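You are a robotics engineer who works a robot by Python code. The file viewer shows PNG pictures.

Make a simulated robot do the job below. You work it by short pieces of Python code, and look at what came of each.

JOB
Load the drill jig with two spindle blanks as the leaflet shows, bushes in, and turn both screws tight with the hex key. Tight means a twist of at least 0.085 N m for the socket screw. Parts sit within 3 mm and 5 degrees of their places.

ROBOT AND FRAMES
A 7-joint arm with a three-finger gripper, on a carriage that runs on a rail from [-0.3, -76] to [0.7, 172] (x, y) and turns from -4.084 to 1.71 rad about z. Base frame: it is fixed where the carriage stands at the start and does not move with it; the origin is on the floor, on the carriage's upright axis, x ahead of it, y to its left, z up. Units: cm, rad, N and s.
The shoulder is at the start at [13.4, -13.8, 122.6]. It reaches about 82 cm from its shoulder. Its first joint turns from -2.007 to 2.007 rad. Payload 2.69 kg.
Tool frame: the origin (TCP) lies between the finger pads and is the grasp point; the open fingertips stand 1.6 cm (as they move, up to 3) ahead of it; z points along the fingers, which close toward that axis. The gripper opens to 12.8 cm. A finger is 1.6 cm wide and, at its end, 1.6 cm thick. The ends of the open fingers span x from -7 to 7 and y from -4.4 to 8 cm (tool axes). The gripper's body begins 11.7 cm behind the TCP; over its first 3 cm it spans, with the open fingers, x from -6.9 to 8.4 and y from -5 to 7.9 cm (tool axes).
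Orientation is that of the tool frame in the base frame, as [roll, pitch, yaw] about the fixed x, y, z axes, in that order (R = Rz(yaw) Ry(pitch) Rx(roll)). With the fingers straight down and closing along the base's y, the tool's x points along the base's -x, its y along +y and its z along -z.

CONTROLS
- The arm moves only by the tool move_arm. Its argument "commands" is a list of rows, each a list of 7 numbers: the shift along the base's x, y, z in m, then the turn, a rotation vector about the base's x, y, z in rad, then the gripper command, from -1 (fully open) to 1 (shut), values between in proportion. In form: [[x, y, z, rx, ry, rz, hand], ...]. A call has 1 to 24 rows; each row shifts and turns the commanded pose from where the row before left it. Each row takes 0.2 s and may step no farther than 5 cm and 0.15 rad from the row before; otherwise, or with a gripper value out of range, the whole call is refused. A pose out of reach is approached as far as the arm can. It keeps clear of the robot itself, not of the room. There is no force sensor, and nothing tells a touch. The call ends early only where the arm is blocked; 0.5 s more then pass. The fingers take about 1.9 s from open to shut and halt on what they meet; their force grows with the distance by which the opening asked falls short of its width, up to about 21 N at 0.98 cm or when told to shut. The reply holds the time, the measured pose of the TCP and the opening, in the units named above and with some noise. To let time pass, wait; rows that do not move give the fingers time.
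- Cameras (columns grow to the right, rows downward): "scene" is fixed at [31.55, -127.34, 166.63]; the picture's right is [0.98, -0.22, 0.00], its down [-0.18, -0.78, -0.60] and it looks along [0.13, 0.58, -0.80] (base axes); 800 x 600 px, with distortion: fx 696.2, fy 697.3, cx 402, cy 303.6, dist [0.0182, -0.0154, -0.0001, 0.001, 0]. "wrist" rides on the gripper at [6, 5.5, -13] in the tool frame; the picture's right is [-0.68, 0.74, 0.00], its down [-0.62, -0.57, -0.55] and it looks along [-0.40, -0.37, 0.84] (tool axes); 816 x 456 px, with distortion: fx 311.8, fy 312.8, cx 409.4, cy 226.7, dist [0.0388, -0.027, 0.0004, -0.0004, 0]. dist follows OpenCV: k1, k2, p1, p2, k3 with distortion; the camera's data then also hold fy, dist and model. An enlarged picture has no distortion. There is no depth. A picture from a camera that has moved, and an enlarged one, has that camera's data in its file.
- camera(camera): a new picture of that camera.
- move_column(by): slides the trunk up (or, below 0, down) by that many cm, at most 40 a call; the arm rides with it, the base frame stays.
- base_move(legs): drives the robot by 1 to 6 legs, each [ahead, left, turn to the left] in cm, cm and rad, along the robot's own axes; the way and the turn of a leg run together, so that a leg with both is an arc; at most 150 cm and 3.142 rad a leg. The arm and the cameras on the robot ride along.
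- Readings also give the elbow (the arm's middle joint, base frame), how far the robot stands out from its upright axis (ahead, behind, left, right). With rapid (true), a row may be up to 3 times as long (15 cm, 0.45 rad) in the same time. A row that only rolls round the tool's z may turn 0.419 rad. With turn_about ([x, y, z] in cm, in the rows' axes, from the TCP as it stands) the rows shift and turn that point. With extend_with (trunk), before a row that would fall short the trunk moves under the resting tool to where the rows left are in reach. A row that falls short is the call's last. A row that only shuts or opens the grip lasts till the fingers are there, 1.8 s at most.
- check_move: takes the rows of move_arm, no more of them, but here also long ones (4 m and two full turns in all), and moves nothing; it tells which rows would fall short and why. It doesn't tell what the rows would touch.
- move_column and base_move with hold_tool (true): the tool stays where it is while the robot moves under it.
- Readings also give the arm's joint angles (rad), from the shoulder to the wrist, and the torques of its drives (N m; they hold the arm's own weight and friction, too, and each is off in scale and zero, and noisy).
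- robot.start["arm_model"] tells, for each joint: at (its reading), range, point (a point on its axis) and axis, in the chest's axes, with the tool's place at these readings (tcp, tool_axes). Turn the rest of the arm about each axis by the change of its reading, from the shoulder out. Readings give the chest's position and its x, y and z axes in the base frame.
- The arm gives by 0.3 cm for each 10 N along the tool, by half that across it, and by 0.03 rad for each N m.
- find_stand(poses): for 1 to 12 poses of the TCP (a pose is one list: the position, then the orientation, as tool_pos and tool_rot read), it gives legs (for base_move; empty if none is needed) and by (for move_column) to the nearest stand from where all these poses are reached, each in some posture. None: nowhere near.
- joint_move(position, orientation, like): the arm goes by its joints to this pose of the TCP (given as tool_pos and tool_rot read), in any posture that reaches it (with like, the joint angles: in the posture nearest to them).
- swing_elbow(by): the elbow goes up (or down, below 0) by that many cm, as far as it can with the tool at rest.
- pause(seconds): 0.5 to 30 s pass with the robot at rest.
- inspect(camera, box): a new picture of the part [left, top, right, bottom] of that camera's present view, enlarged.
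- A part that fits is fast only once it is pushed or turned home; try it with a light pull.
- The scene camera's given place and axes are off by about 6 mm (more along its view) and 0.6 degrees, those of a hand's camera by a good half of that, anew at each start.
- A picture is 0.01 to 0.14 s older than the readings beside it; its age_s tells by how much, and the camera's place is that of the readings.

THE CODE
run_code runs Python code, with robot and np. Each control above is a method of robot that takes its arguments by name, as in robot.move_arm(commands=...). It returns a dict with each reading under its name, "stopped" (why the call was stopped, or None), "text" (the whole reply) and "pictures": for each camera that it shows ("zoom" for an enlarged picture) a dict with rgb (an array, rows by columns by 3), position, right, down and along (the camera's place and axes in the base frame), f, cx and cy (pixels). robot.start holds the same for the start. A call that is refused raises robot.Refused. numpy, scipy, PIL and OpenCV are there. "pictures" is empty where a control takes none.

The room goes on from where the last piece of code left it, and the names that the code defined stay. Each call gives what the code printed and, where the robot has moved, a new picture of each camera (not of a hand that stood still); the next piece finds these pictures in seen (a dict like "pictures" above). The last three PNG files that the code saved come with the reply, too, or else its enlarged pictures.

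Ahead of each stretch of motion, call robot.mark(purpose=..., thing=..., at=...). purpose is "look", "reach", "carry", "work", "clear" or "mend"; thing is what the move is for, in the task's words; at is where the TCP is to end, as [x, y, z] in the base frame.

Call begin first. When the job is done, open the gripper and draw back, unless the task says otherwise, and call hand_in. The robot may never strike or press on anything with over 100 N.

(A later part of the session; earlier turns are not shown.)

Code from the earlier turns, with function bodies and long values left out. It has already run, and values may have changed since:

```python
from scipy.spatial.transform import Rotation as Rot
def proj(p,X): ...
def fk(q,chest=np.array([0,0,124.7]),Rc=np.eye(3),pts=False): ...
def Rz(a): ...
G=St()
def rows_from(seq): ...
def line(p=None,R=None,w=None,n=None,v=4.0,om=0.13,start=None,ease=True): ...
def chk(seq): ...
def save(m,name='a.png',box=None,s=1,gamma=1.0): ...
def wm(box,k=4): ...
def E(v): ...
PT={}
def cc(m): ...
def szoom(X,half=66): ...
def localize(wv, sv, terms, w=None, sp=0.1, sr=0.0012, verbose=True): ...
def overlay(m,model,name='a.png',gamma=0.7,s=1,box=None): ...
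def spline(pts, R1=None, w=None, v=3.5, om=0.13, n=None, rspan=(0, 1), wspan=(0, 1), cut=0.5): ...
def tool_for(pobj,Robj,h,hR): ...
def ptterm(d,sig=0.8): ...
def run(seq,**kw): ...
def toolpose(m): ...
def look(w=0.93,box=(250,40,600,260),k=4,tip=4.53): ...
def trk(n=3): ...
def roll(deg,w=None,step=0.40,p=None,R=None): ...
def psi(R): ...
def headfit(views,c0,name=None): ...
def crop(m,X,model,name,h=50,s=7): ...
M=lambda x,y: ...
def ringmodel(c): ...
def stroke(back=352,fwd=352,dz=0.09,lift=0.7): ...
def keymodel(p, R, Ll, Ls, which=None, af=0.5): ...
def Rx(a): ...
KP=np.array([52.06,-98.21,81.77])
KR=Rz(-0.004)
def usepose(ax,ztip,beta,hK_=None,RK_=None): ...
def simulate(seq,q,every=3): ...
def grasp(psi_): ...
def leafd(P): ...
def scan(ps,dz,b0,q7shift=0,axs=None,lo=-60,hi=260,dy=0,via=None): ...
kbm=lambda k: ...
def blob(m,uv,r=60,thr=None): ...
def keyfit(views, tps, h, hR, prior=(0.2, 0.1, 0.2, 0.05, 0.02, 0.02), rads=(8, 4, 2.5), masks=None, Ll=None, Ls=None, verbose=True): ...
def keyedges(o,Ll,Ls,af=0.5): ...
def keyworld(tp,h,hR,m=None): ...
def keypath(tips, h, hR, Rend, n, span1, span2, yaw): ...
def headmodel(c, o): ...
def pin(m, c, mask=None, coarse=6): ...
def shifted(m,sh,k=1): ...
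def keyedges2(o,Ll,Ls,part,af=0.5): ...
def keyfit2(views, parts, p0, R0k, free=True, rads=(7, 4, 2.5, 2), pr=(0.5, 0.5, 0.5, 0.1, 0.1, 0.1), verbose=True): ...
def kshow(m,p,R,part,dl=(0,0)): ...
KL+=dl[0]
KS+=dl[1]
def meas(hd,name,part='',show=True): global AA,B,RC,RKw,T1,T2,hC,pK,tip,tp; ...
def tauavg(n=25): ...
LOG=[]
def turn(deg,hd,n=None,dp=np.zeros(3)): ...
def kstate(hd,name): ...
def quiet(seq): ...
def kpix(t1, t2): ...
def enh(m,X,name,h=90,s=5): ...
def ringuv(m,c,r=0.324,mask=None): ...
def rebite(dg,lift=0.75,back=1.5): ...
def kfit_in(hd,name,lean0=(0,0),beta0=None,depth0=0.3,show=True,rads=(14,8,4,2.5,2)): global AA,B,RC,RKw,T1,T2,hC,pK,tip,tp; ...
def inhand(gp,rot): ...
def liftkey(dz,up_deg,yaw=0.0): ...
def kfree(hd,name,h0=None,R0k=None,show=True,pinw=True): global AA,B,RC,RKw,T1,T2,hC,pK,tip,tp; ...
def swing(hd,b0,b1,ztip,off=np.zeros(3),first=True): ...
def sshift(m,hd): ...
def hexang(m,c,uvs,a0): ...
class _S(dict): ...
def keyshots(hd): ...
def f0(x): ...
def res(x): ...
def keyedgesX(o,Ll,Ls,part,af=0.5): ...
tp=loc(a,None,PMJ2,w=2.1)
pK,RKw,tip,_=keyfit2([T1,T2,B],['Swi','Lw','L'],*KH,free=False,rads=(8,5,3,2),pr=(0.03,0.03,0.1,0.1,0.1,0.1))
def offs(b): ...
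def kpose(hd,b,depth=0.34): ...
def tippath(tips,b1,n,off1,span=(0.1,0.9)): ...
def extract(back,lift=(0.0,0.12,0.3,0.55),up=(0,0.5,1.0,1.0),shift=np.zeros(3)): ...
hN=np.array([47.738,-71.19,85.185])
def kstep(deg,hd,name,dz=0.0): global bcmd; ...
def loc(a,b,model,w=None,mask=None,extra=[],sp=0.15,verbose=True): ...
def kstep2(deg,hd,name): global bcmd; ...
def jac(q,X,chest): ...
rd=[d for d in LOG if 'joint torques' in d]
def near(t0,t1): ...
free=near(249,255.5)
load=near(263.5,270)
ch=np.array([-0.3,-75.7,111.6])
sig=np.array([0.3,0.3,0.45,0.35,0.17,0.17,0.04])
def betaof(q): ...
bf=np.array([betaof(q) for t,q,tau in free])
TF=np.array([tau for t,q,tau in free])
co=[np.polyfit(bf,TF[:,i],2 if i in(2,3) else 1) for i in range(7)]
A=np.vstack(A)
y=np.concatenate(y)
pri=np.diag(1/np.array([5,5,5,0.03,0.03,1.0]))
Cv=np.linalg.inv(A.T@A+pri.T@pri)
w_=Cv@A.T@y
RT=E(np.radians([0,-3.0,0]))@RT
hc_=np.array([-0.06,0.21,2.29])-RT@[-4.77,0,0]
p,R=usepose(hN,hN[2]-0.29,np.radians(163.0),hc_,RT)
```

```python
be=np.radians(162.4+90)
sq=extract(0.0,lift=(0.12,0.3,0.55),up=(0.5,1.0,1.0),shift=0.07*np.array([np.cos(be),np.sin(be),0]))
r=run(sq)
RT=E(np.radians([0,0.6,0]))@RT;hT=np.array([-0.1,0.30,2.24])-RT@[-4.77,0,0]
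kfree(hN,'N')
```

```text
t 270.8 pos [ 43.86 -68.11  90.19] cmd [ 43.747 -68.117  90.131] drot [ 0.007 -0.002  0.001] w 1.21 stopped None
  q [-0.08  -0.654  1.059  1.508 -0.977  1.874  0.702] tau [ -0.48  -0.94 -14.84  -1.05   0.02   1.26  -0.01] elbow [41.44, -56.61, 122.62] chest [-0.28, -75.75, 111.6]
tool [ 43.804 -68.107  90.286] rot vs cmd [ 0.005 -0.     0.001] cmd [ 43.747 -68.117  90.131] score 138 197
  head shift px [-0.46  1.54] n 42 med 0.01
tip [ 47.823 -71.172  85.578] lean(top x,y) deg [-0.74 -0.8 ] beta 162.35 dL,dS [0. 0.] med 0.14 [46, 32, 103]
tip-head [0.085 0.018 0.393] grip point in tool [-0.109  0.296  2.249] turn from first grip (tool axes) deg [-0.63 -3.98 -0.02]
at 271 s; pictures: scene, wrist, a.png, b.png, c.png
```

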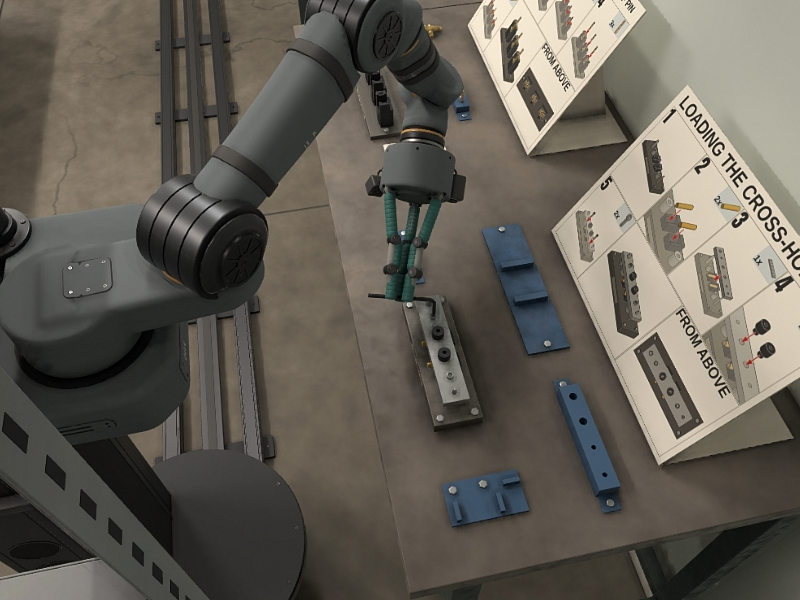

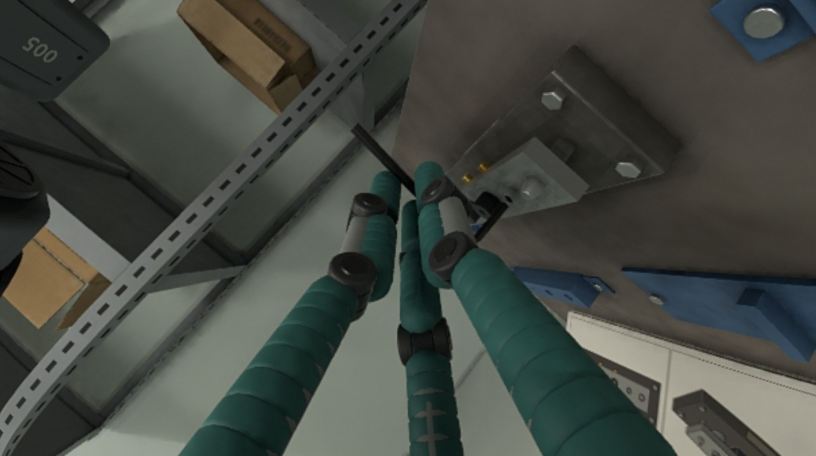

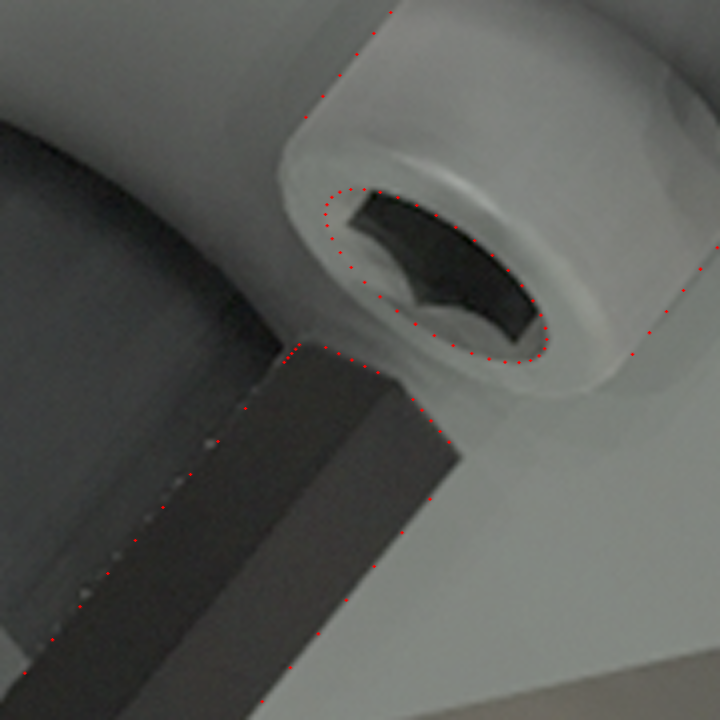

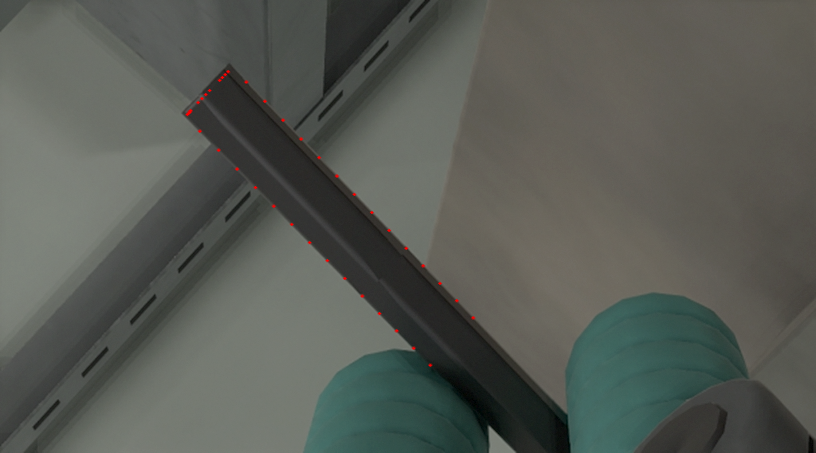

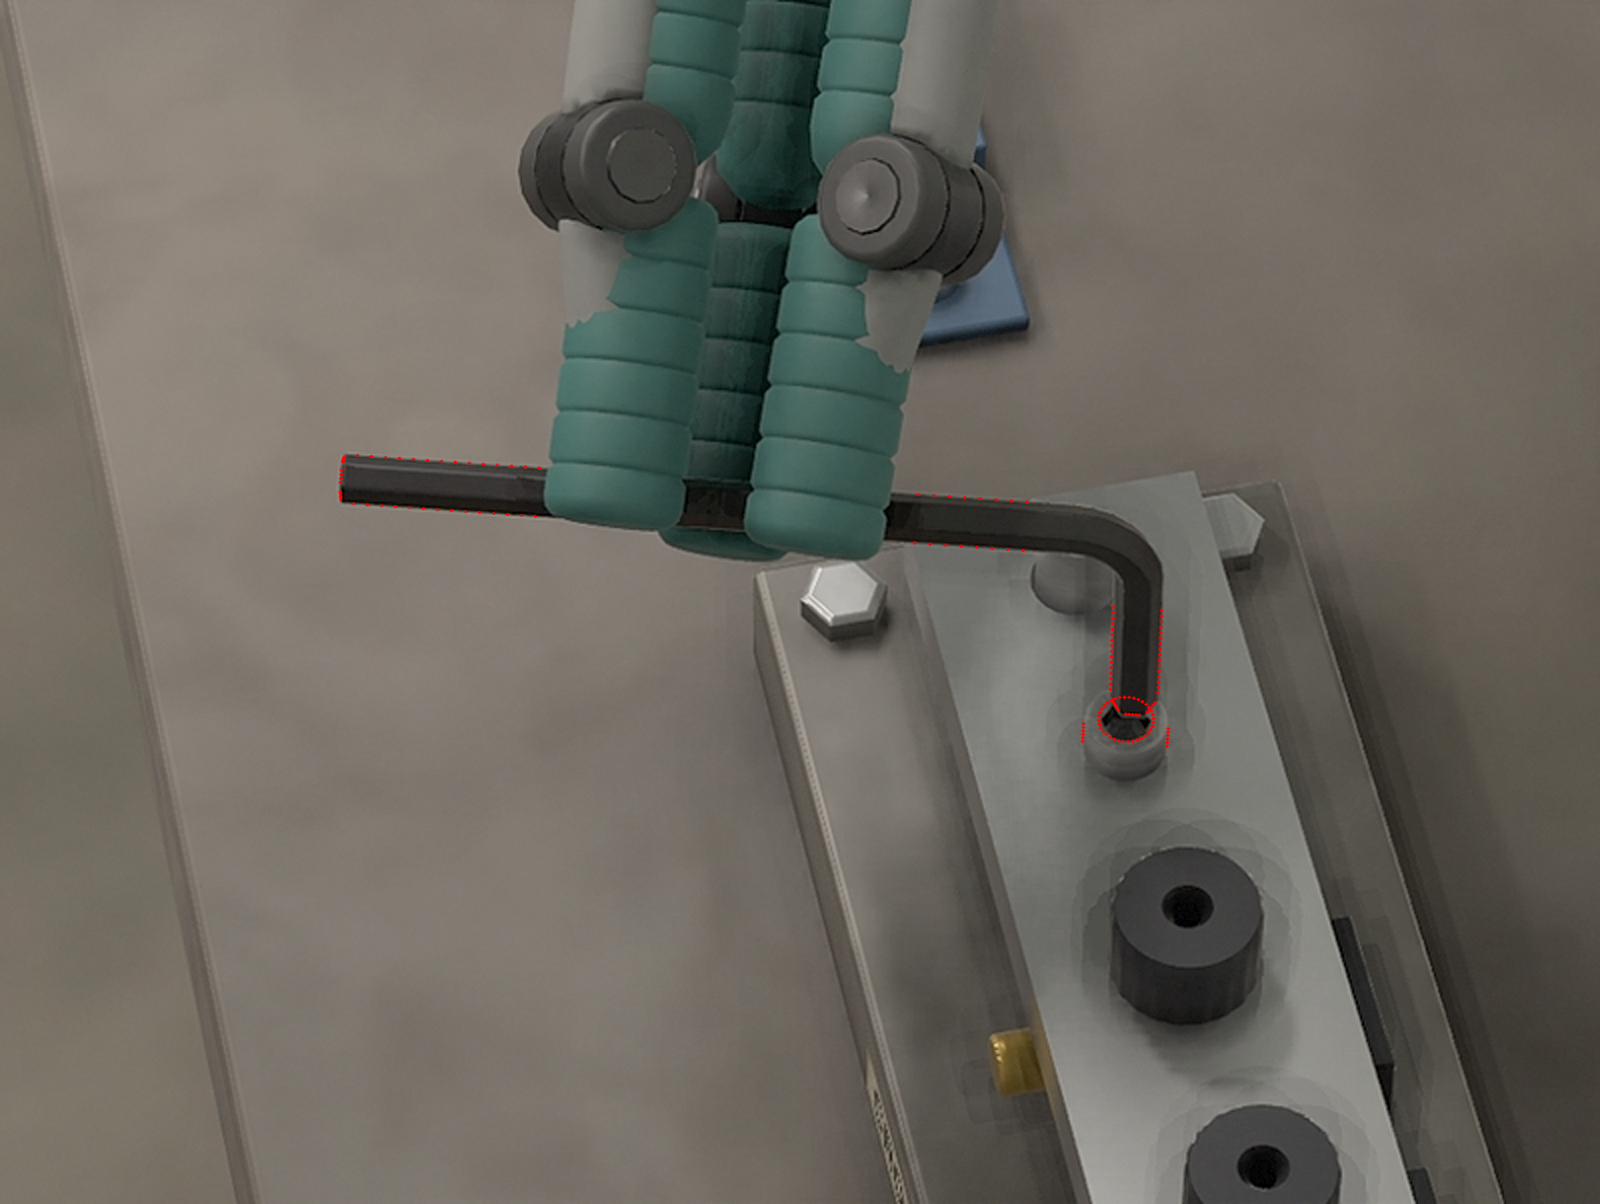

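```python
hT,RT=tp[1].T@(pK-tp[0]),tp[1].T@RKw
RT=E(np.radians([0.55,0,0]))@RT;hT=np.array([-0.10,0.30,2.245])-RT@[-4.77,0,0]
KP2=np.array([52.03,-98.33,81.77])
pt,Rt=tool_for(KP2+[0,0,1.0],KR,hT,RT);off=np.array([-0.07,0.08,-0.13])
ht=hT+RT@[0,KS,0];t0=G.p+G.R@ht;te=pt-off+Rt@ht
sq=keypath([t0+[0,0,3.0],te+[0,0.5,5.0],te],hT,RT,Rt,24,(0.12,0.9),(0,1),0.0)
for p,R,w in sq[1::2]: print(p.round(1),'tip',(p+R@ht).round(1),'end',(p+R@(hT+RT@[-KL,0,0])).round(1),'lowest finger',min((p+R@[x,y,2.63])[2] for x,y in ((0,2.2),(1.2,-1.5),(-1.2,-1.5))).round(1))
print(np.abs(np.array(rows_from(sq))).max(0).round(3));chk(sq)
simulate(sq,np.array(G.last['joint angles']),every=3)
z=szoom(np.array([47.7,-76.2,84]),half=100);save(z,'a.png',gamma=0.6,s=1.6)
```

```text
[ 43.8 -68.2  91.9] tip [ 47.8 -71.3  87.2] end [ 39.  -68.6  90.4] lowest finger 88.6
[ 44.  -69.9  93.2] tip [ 48.  -72.8  88.4] end [ 39.2 -70.2  91.6] lowest finger 89.9
[ 44.3 -72.7  93.4] tip [ 48.5 -75.   88.3] end [ 39.5 -72.9  91.7] lowest finger 90.0
[ 44.6 -76.2  93.5] tip [ 48.9 -77.6  88.3] end [ 39.9 -76.3  91.7] lowest finger 90.1
[ 45.  -80.4  93.4] tip [ 49.5 -80.6  88.2] end [ 40.3 -80.2  91.6] lowest finger 90.1
[ 45.4 -85.   93.1] tip [ 50.1 -83.7  88.1] end [ 40.8 -84.5  91.1] lowest finger 90.0
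[ 45.9 -89.4  92.4] tip [ 50.7 -86.9  88.1] end [ 41.3 -88.7  90.4] lowest finger 89.6
[ 46.4 -93.4  91.5] tip [ 51.2 -89.8  88. ] end [ 41.9 -92.3  89.5] lowest finger 88.5
[ 46.9 -96.6  90.5] tip [ 51.7 -92.5  87.8] end [ 42.4 -95.4  88.6] lowest finger 87.4
[ 47.3 -98.8  88.6] tip [ 52.  -94.3  86.5] end [ 42.8 -97.4  86.8] lowest finger 85.5
[ 47.4 -99.6  86.4] tip [ 52.1 -94.9  84.7] end [ 42.9 -98.2  84.7] lowest finger 83.3
[ 47.4 -99.8  84.7] tip [ 52.1 -95.1  82.9] end [ 42.9 -98.4  82.9] lowest finger 81.6
[0.003 0.023 0.012 0.124 0.019 0.02  1.   ]
every row is in reach
[ 43.9 -68.8  92.7] [-0.07 -0.66  1.04  1.53 -0.98  1.87  0.7 ] 0.0 wrist [ 53. -47. 107.] elbow [ 41. -57. 125.]
[ 44.3 -72.7  93.4] [ 0.1  -0.76  0.87  1.72 -0.89  1.64  0.73] 0.0 wrist [ 52. -53. 111.] elbow [ 40. -62. 129.]
[ 44.8 -78.3  93.5] [ 0.33 -0.84  0.66  1.93 -0.77  1.31  0.68] 0.0 wrist [ 51. -63. 116.] elbow [ 38. -71. 134.]
[ 45.4 -85.   93.1] [ 0.61 -0.81  0.48  2.08 -0.53  0.96  0.33] 0.0 wrist [ 50. -78. 120.] elbow [ 35. -81. 137.]
[ 46.1 -91.5  91.9] [ 0.89 -0.7   0.54  1.98 -0.11  0.88 -0.43] 0.0 wrist [ 49. -94. 120.] elbow [ 33. -91. 136.]
[ 46.9 -96.6  90.5] [ 1.02 -0.56  0.74  1.72  0.05  1.12 -0.98] 0.0 wrist [  49. -107.  117.] elbow [ 34. -99. 132.]
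[ 47.3 -99.4  87.5] [ 1.04 -0.45  0.95  1.5   0.07  1.3  -1.24] 0.0 wrist [  49. -113.  112.] elbow [  35. -103.  127.]
[ 47.4 -99.8  84.7] [ 1.04 -0.43  1.05  1.44  0.09  1.29 -1.28] 0.0 wrist [  49. -114.  109.] elbow [  35. -105.  125.]
at 271 s; pictures: scene, wrist, a.png
```

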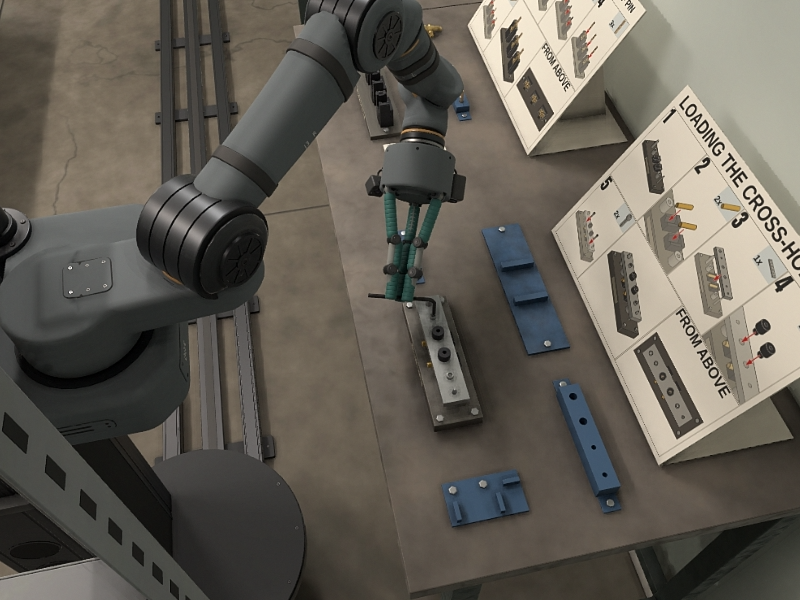

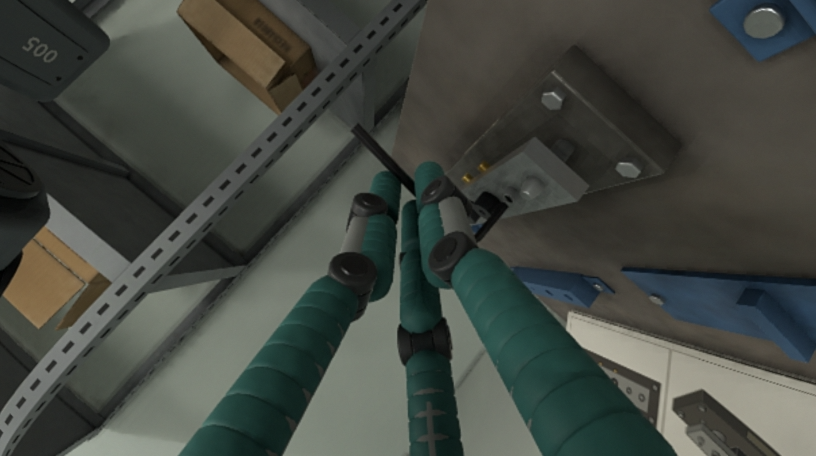

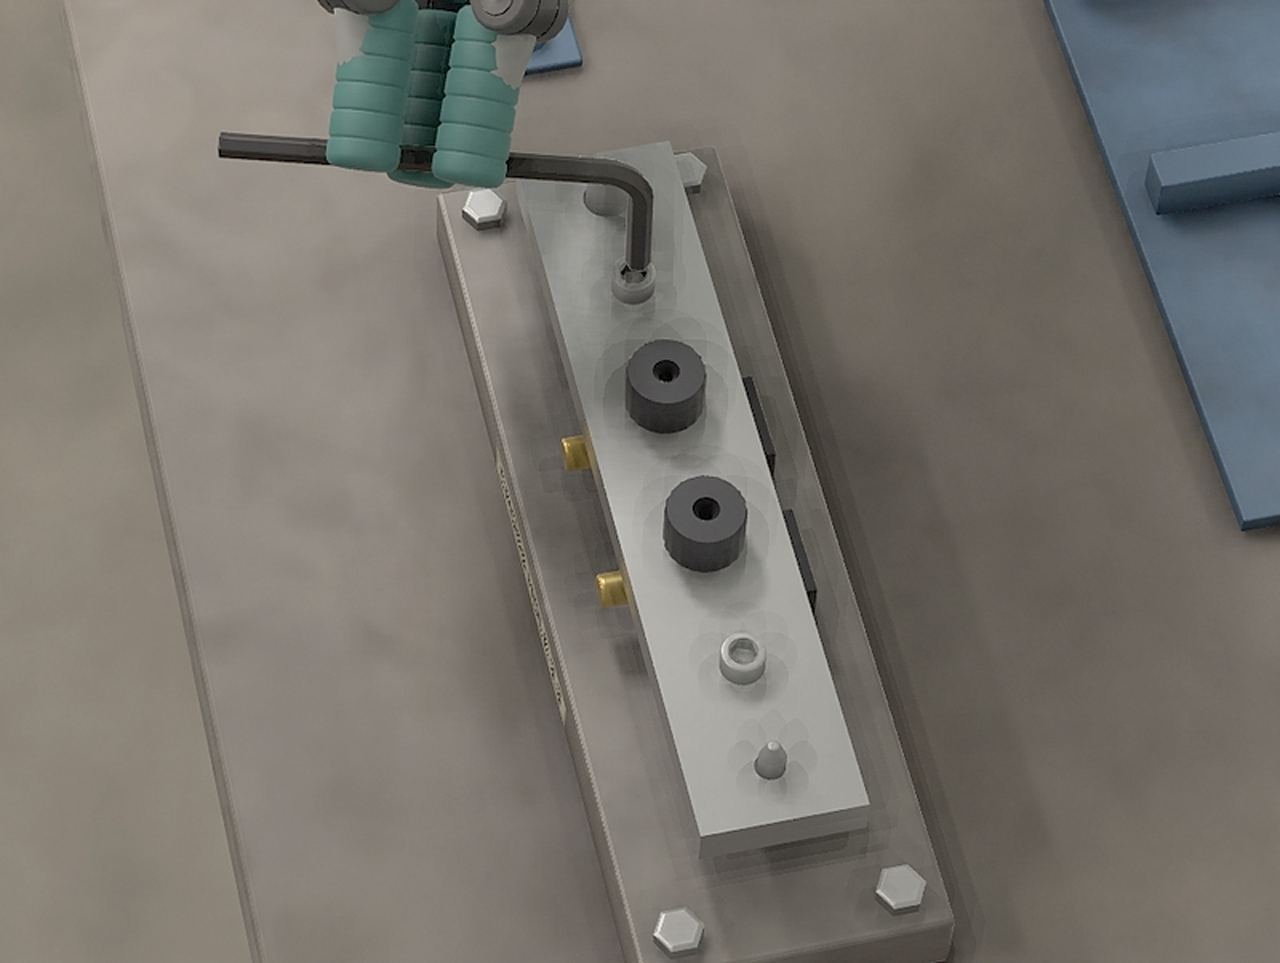

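```python
robot.mark(purpose='carry',thing='hex key',at=[47.4,-99.8,83.8])
r=run(sq)
print(r['stopped'], r['tool_pos'], r['grip_width'])
a=wm([320,50,620,240],5)
print({k:proj(cc(a),PT[k]) for k in ('kb1','kb2','boltD')})
save(a,'a.png') if False else None
```

```text
t 276.1 pos [ 47.6  -99.9   84.74] cmd [ 47.383 -99.814  84.664] drot [0.    0.001 0.002] w 1.21 stopped None
  q [ 1.012 -0.391  1.016  1.456  0.075  1.307 -1.292] tau [ -0.26  -1.08 -16.36  -2.05   0.7    1.1    0.06] elbow [35.5, -104.41, 124.51] chest [-0.26, -75.71, 112.54]
None [47.6, -99.9, 84.74] 1.21
{'kb1': array([444.097, 318.209]), 'kb2': array([660.645, 566.208]), 'boltD': array([1254.755,  102.592])}
at 276 s; pictures: scene, wrist, 1955_zoom.png, 1956_zoom.png, 1957_zoom.png
```

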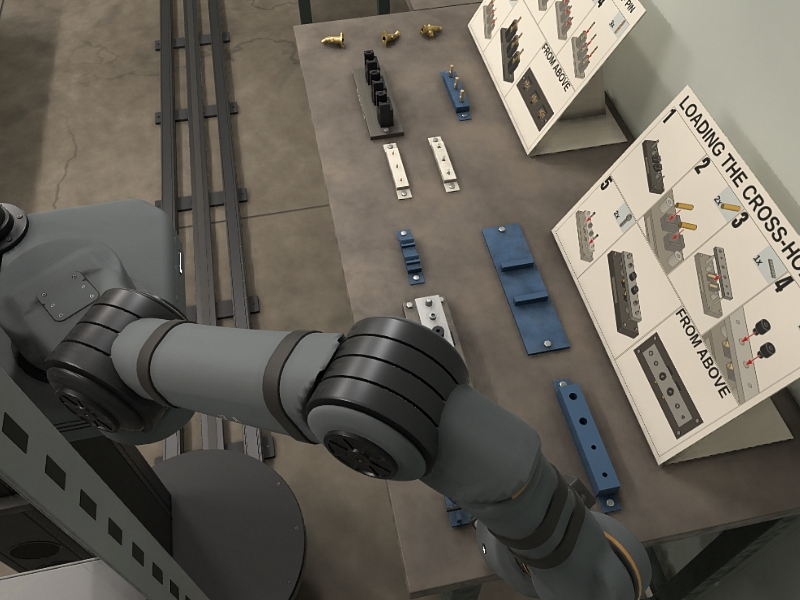

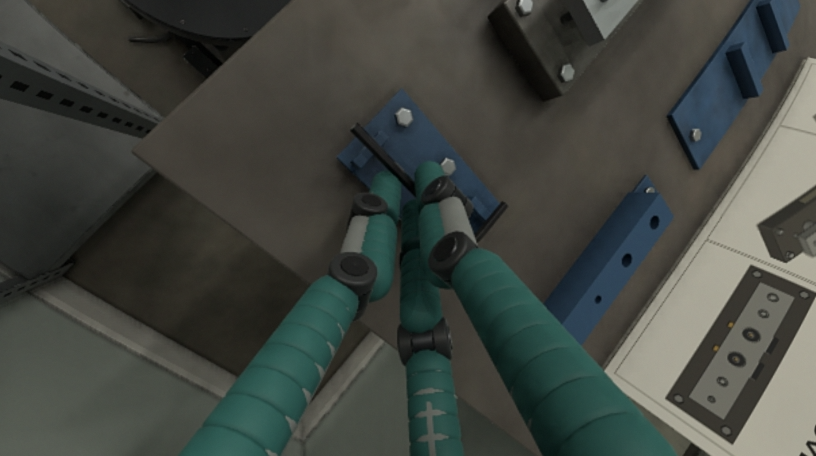

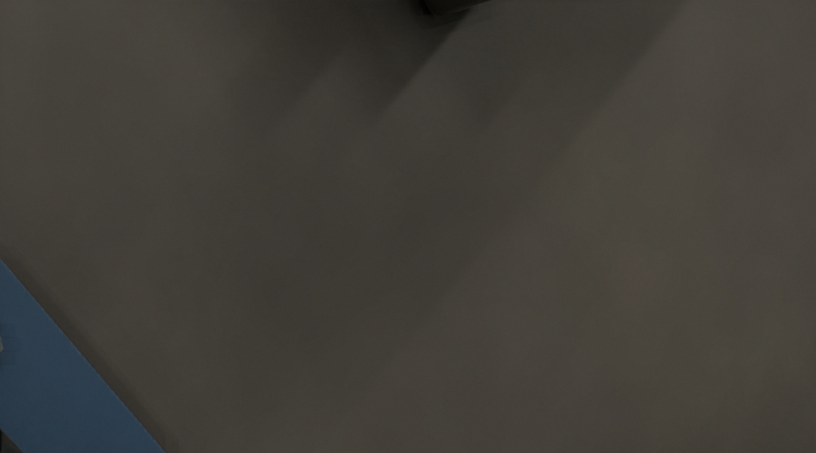

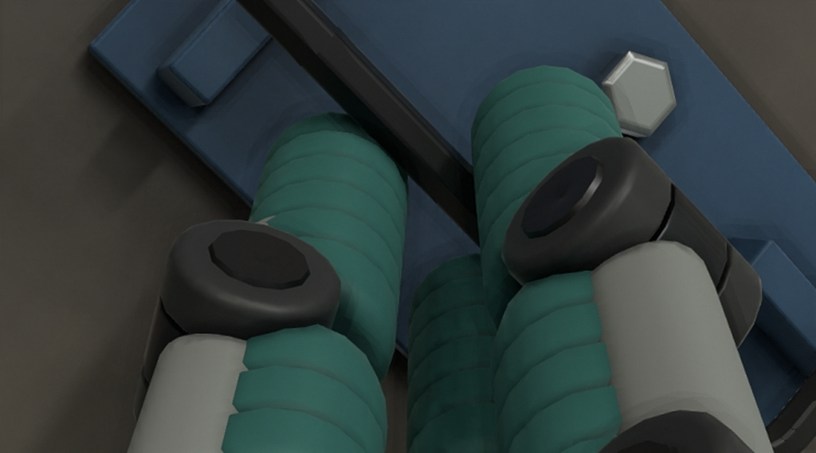

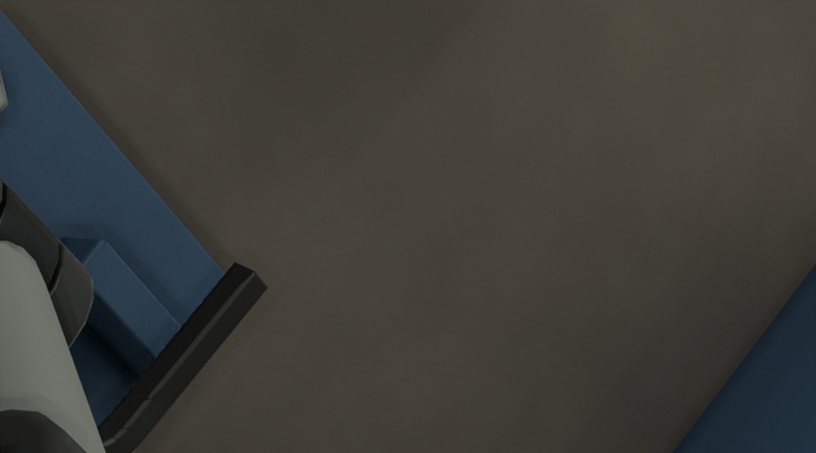

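```python
d={k:blob(a,proj(cc(a),PT[k]))[0] for k in ('kb1','kb2')}
d['boltD']=blob(a,proj(cc(a),PT['boltD']),r=50)[0]
print(d, {k:PT[k] for k in d})
tp=localize(a,None,[ptterm(d,1.0)],sp=0.12,sr=0.002)
ko=tp[0]+tp[1]@hT; kR=tp[1]@RT
print('key',ko,Rot.from_matrix(kR@KR.T).as_rotvec(), KL, KS)
m1=keymodel(ko,kR,KL,KS)
overlay(a,m1,'a.png',gamma=0.6)
m2=keymodel(KP,KR,KL,KS)
overlay(a,m2,'b.png',gamma=0.6)
print({k:proj(cc(a),PT[k]) for k in d})
```

```text
{'kb1': array([431.06 , 327.493]), 'kb2': array([652.905, 574.699]), 'boltD': array([1242.267,  117.851])} {'kb1': array([ 44.601, -95.265,  80.854]), 'kb2': array([ 48.597, -95.29 ,  80.854]), 'boltD': array([ 50.059, -85.782,  82.278])}
tool [ 47.395 -99.838  84.785] rot vs cmd [ 0.    -0.002  0.006] cmd [ 47.383 -99.814  84.664] corr [ 0.013  0.132  0.109  0.001 -0.     0.004] cost 8.0
key [ 52.106 -98.404  83.031] [ 0.    -0.002  0.006] 9.195230827494873 3.312338143436197
{'kb1': array([434.34 , 327.927]), 'kb2': array([649.705, 575.068]), 'boltD': array([1242.275,  116.341])}
at 276 s; pictures: a.png, b.png
```

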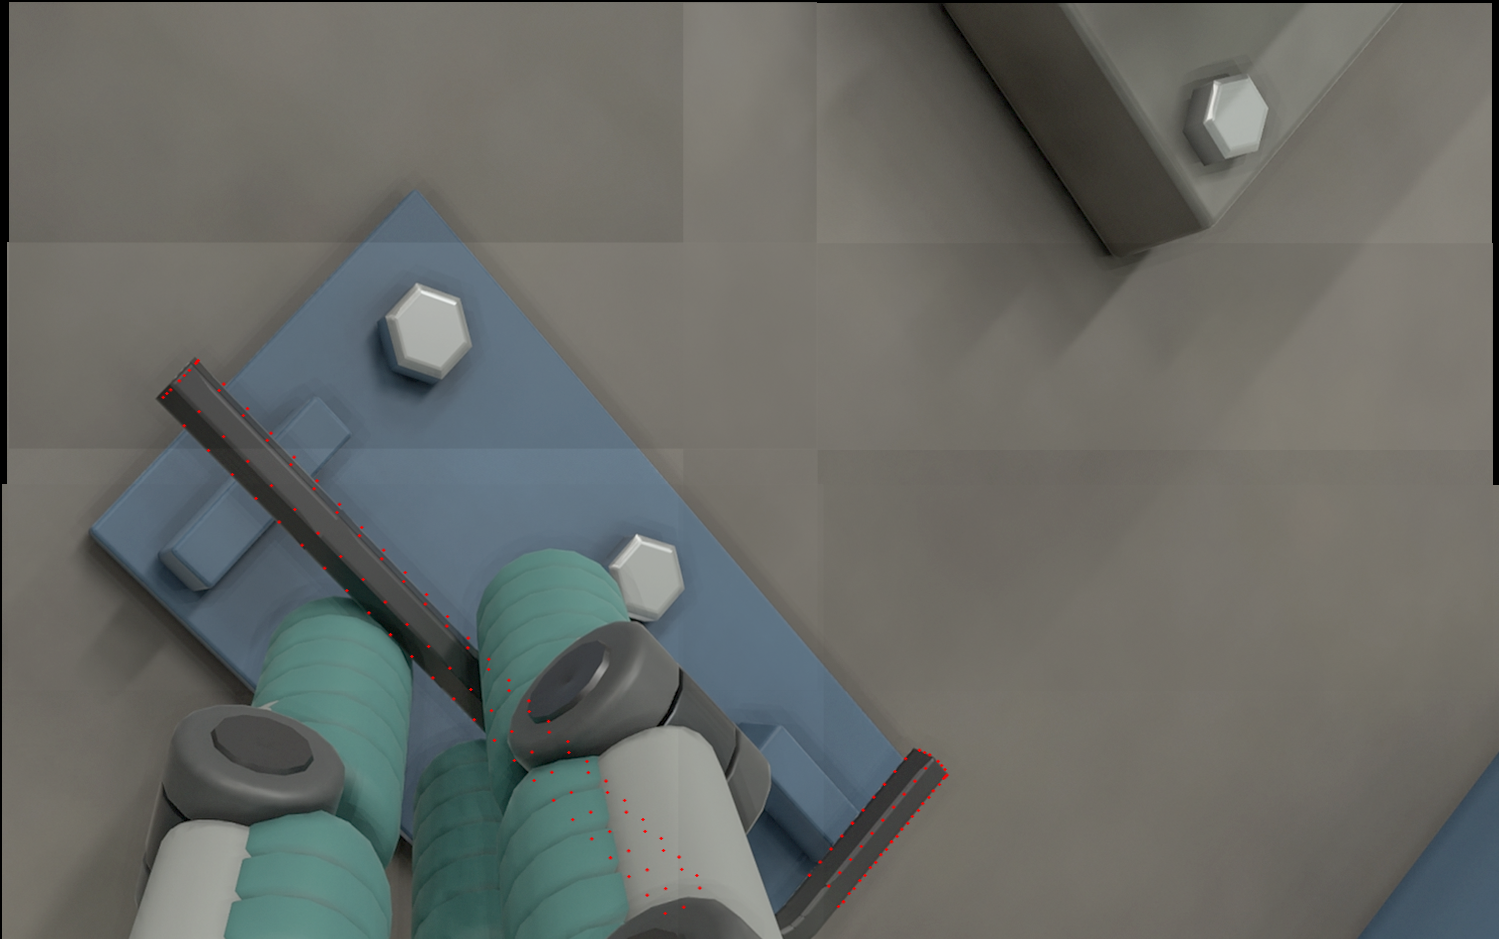

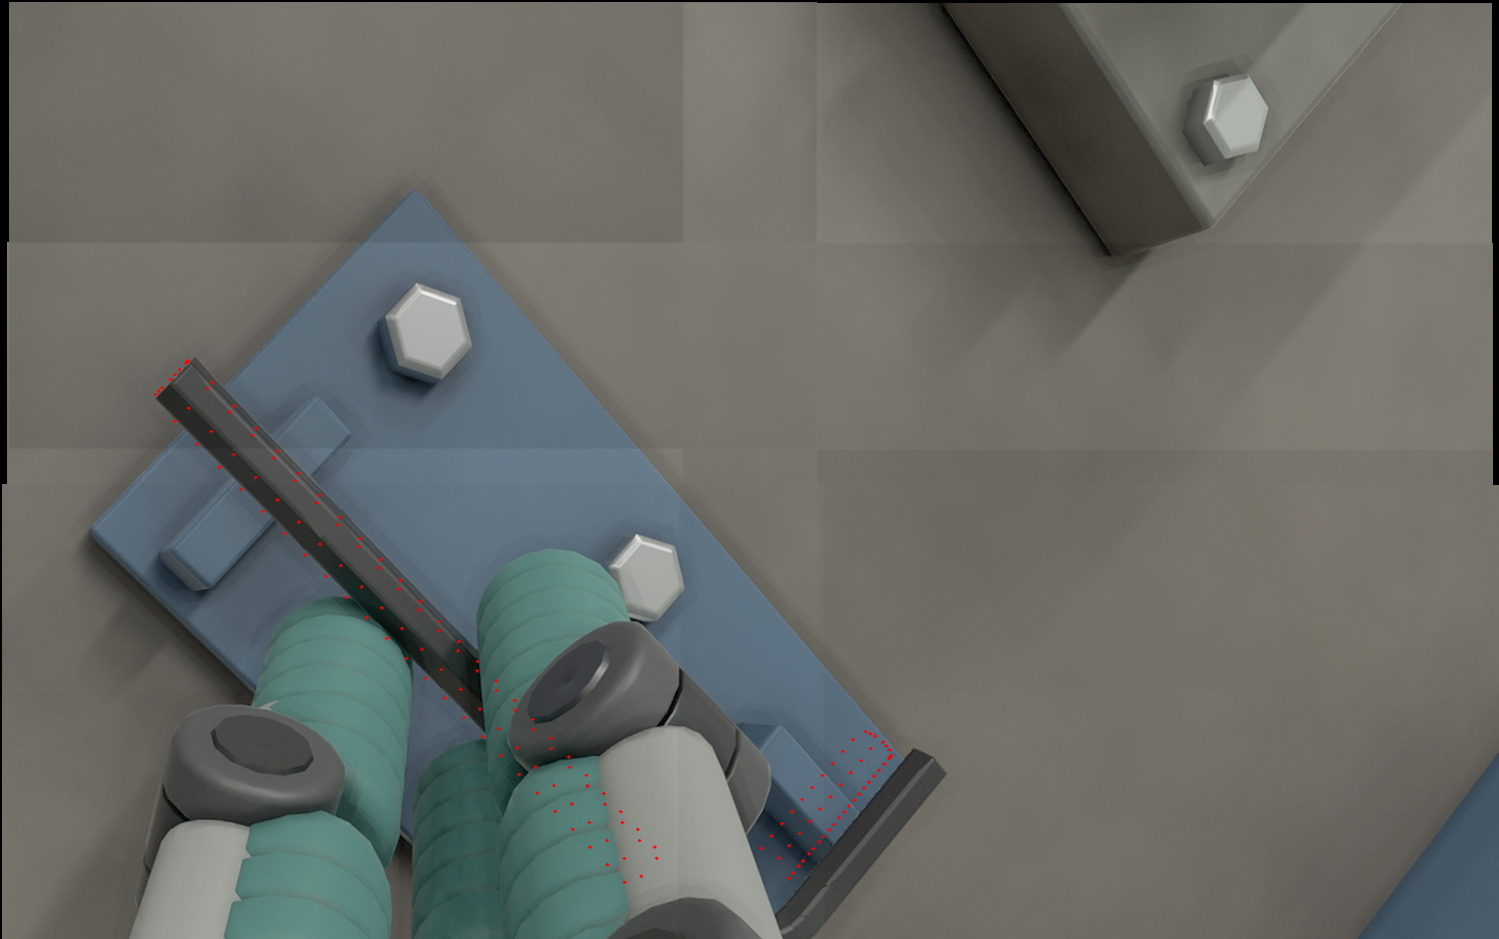

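```python
tgt=G.p+np.array([-0.06,0.07,-1.12])
r=run(line(tgt,n=3))
print(r['stopped'])
a=wm([320,50,620,240],5)
d={k:blob(a,proj(cc(a),PT[k]))[0] for k in ('kb1',)}
d['boltD']=blob(a,proj(cc(a),PT['boltD'])+np.array([-12,14]),r=40)[0] if proj(cc(a),PT['boltD'])[1]>30 else None
d={k:v for k,v in d.items() if v is not None}
print(d)
tp=localize(a,None,[ptterm(d,1.0)],sp=0.12,sr=0.002)
ko=tp[0]+tp[1]@hT; kR=tp[1]@RT
print('key',ko)
overlay(a,keymodel(KP,KR,KL,KS),'a.png',gamma=0.6)
```

```text
t 276.9 pos [ 47.38 -99.74  83.6 ] cmd [ 47.323 -99.744  83.544] drot [0.    0.001 0.002] w 1.21 stopped None
  q [ 1.011 -0.389  1.04   1.457  0.087  1.279 -1.295] tau [  0.06  -0.91 -16.36  -2.08   0.71   1.05   0.05] elbow [35.58, -104.46, 124.1] chest [-0.25, -75.71, 112.54]
None
{'kb1': array([469.779, 323.792]), 'boltD': array([1319.943,  103.04 ])}
tool [ 47.283 -99.707  83.613] rot vs cmd [ 0.001 -0.001  0.008] cmd [ 47.323 -99.744  83.544] corr [-0.034  0.09   0.061  0.    -0.     0.005] cost 2.5
key [ 51.991 -98.264  81.856]
at 277 s; pictures: scene, wrist, a.png
```

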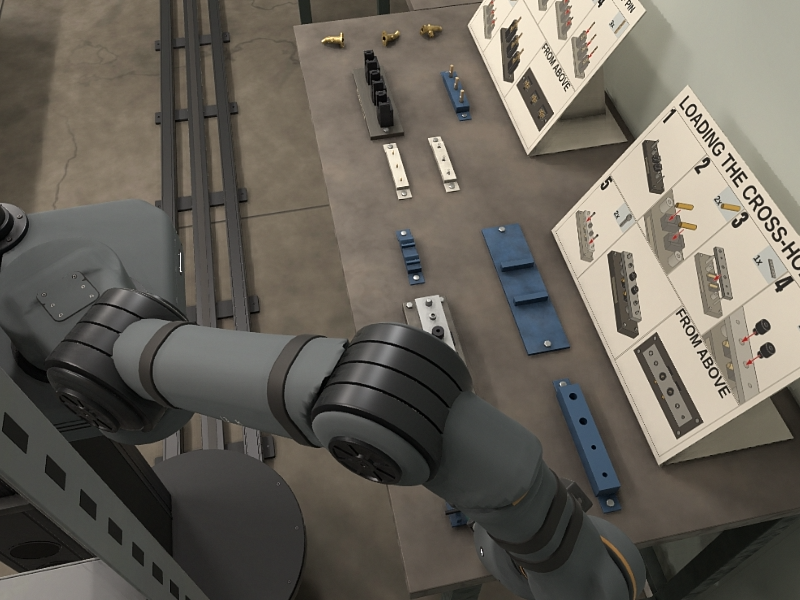

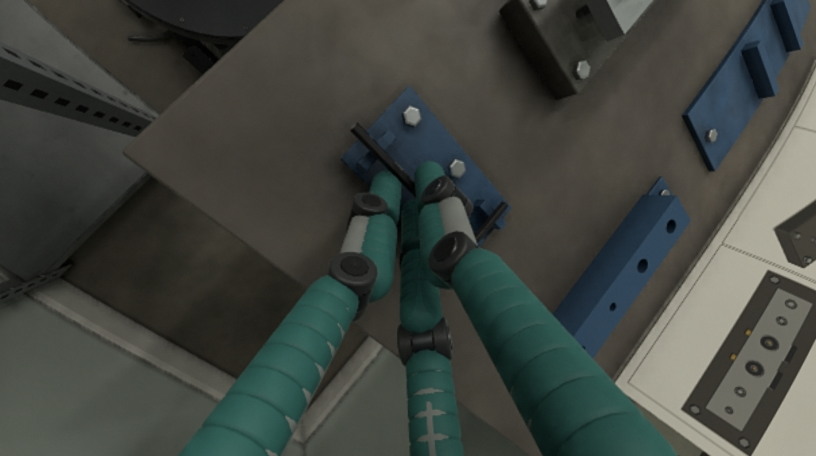

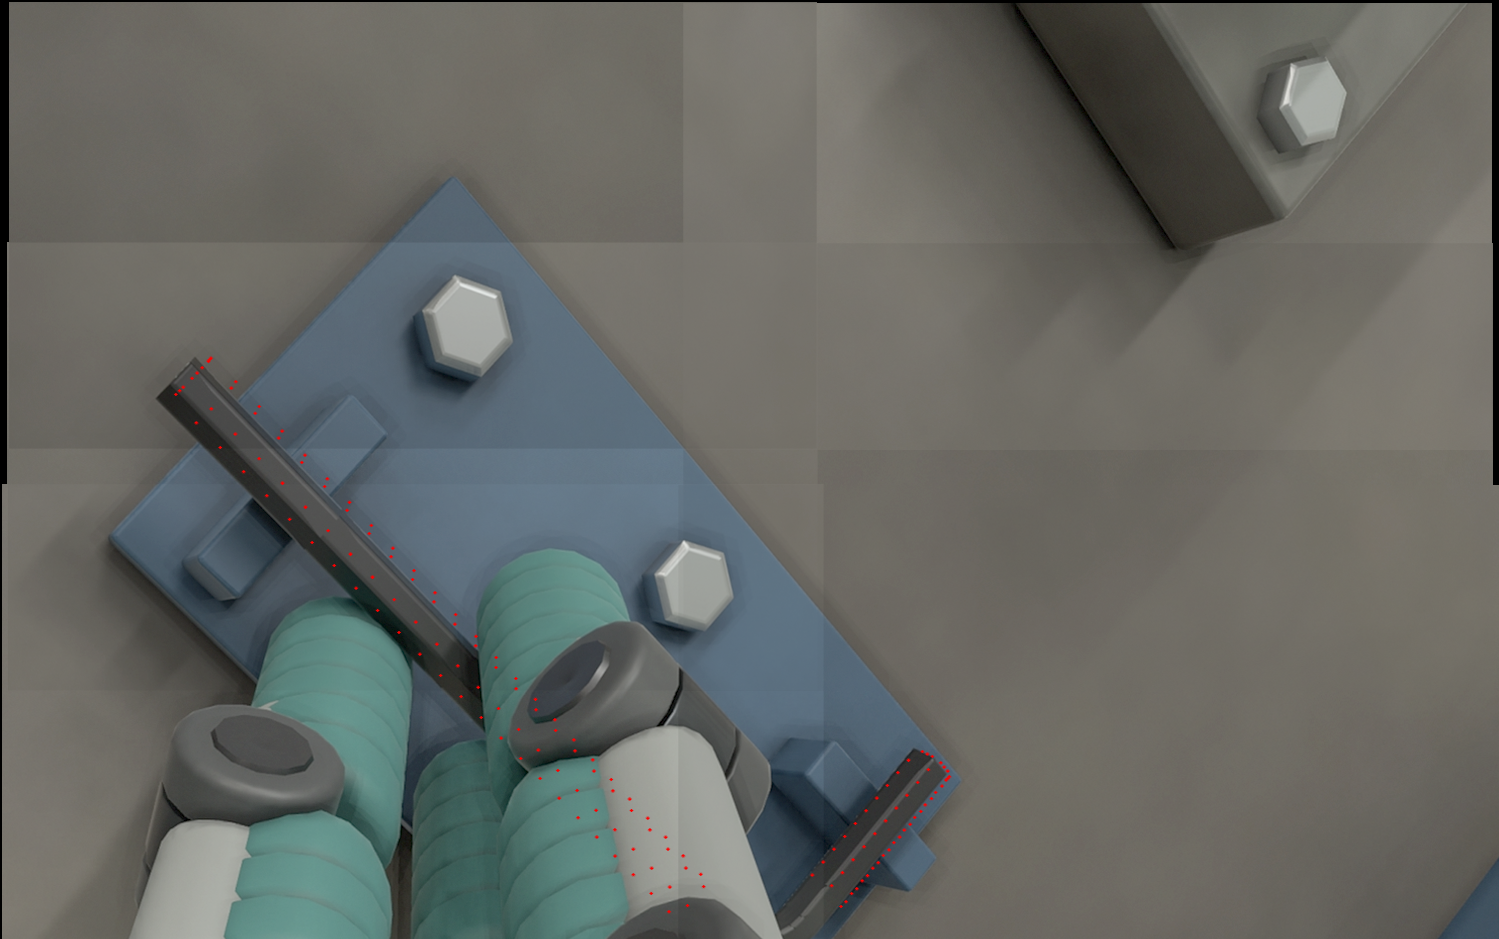

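```python
p0=G.p.copy(); zt=G.R[:,2]
end=np.array([46.0,-102.0,99.0])
robot.mark(purpose='clear',thing='hex key',at=end.tolist())
r=run([(G.p.copy(),G.R.copy(),1.75)])
print(r['stopped'],r['grip_width'])
a2=wm([320,50,620,240],5)
a2['fit']=a['fit']
overlay(a2,keymodel(KP,KR,KL,KS),'a.png',gamma=0.6)
```

```text
t 277.5 pos [ 47.45 -99.87  83.54] cmd [ 47.323 -99.744  83.544] drot [-0.002  0.001  0.002] w 1.76 stopped None
  q [ 1.012 -0.389  1.038  1.457  0.087  1.279 -1.293] tau [ -0.44  -0.86 -15.52  -2.27   0.66   0.97   0.05] elbow [35.52, -104.53, 124.14] chest [-0.27, -75.69, 112.55]
None 1.76
at 278 s; pictures: scene, wrist, a.png
```

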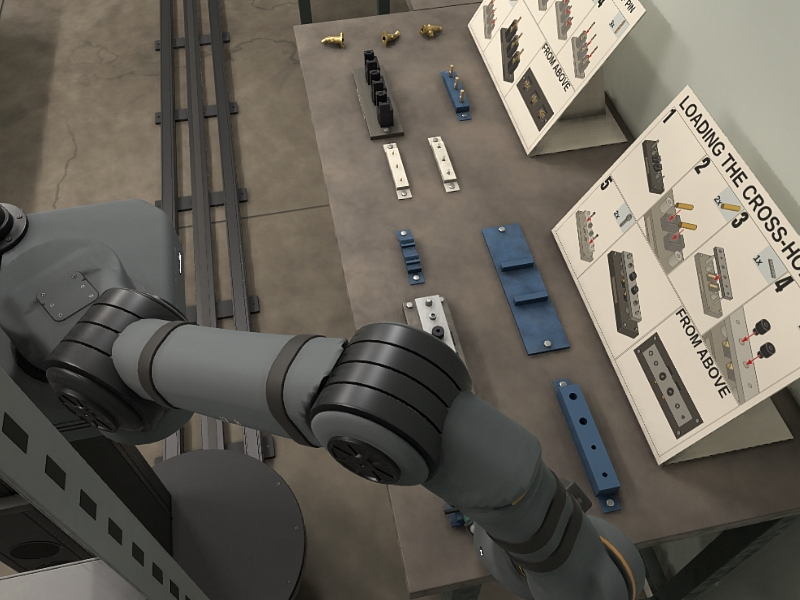

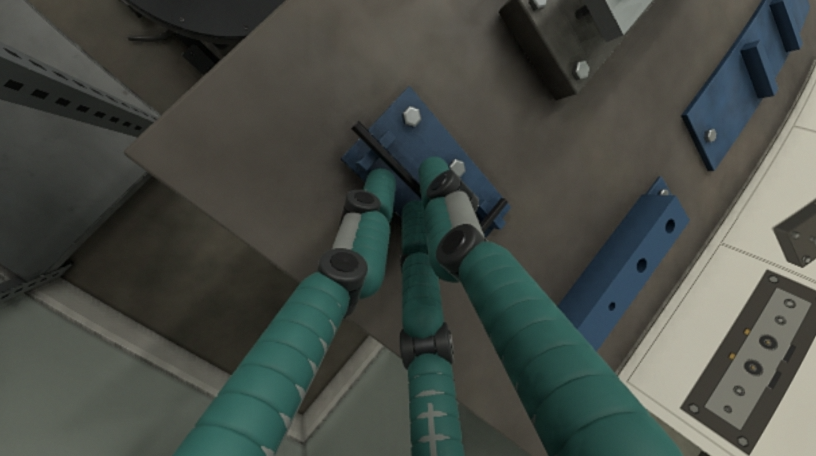

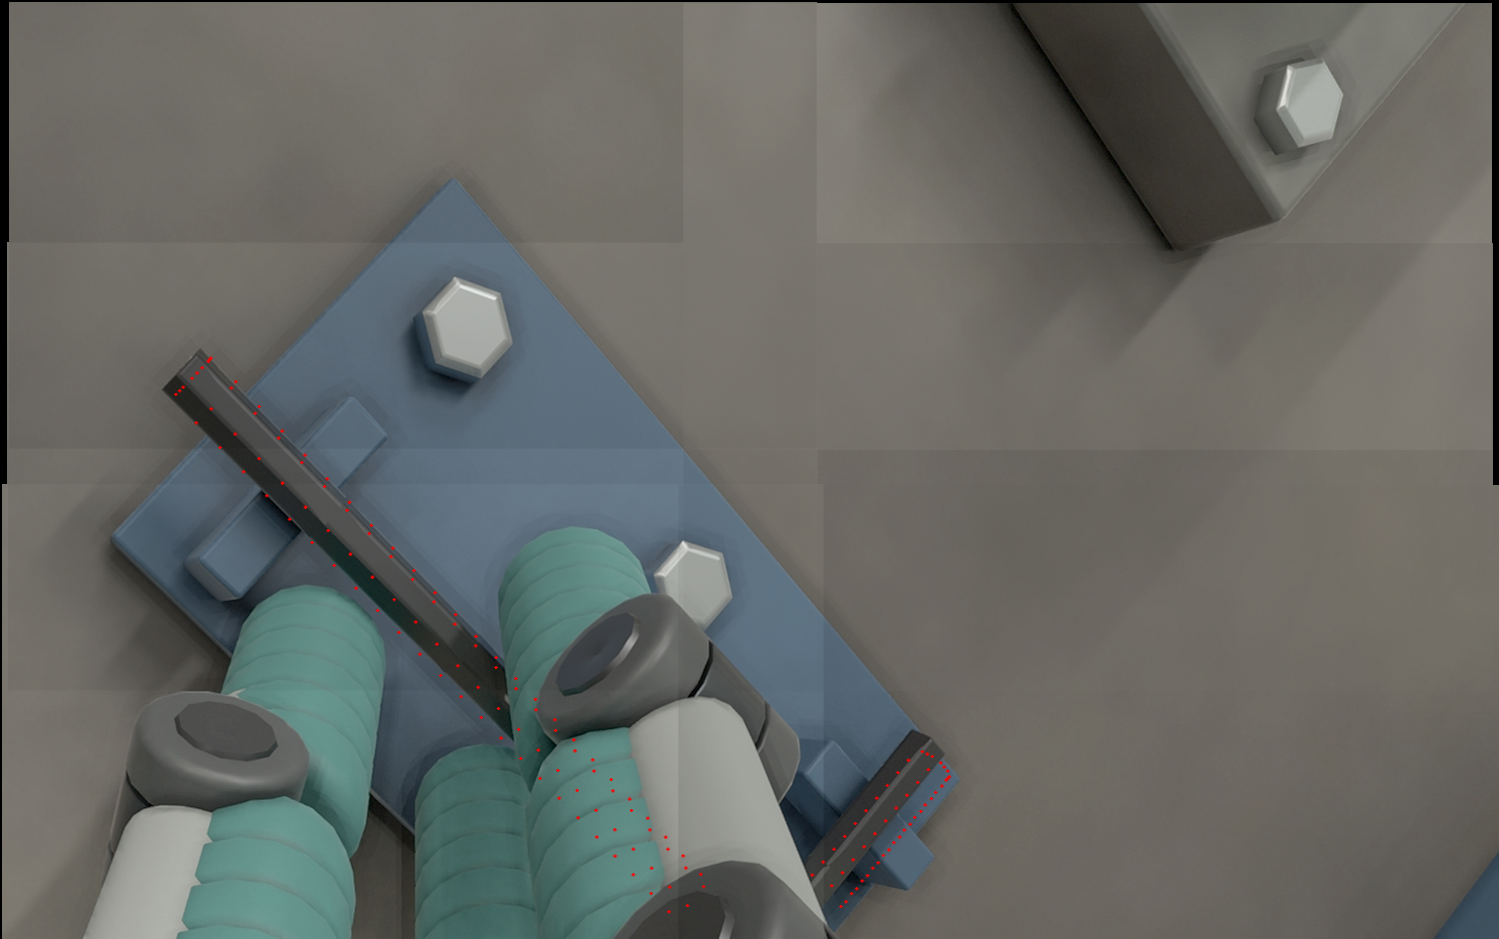

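```python
end=np.array([44.0,-99.0,101.0])
robot.mark(purpose='clear',thing='hex key',at=end.tolist())
sq=spline([G.p-5.0*G.R[:,2],end],None,12.8,n=14,wspan=(0.25,1.0))
for s in sq: print(np.round(s[0],2),round(s[2],2))
chk(sq)
```

```text
[  47.39 -100.24   84.35] 1.75
[  47.45 -100.75   85.23] 1.75
[  47.47 -101.24   86.29] 1.75
[  47.41 -101.62   87.56] 1.75
[  47.21 -101.76   89.04] 2.78
[  46.87 -101.6    90.64] 4.08
[  46.43 -101.21   92.26] 5.43
[  45.98 -100.8    93.87] 6.79
[  45.55 -100.41   95.41] 8.09
[  45.16 -100.06   96.82] 9.28
[ 44.81 -99.74  98.07] 10.33
[ 44.51 -99.47  99.15] 11.25
[ 44.25 -99.22 100.11] 12.05
[ 44. -99. 101.] 12.8
every row is in reach
at 278 s; pictures: scene, wrist
```

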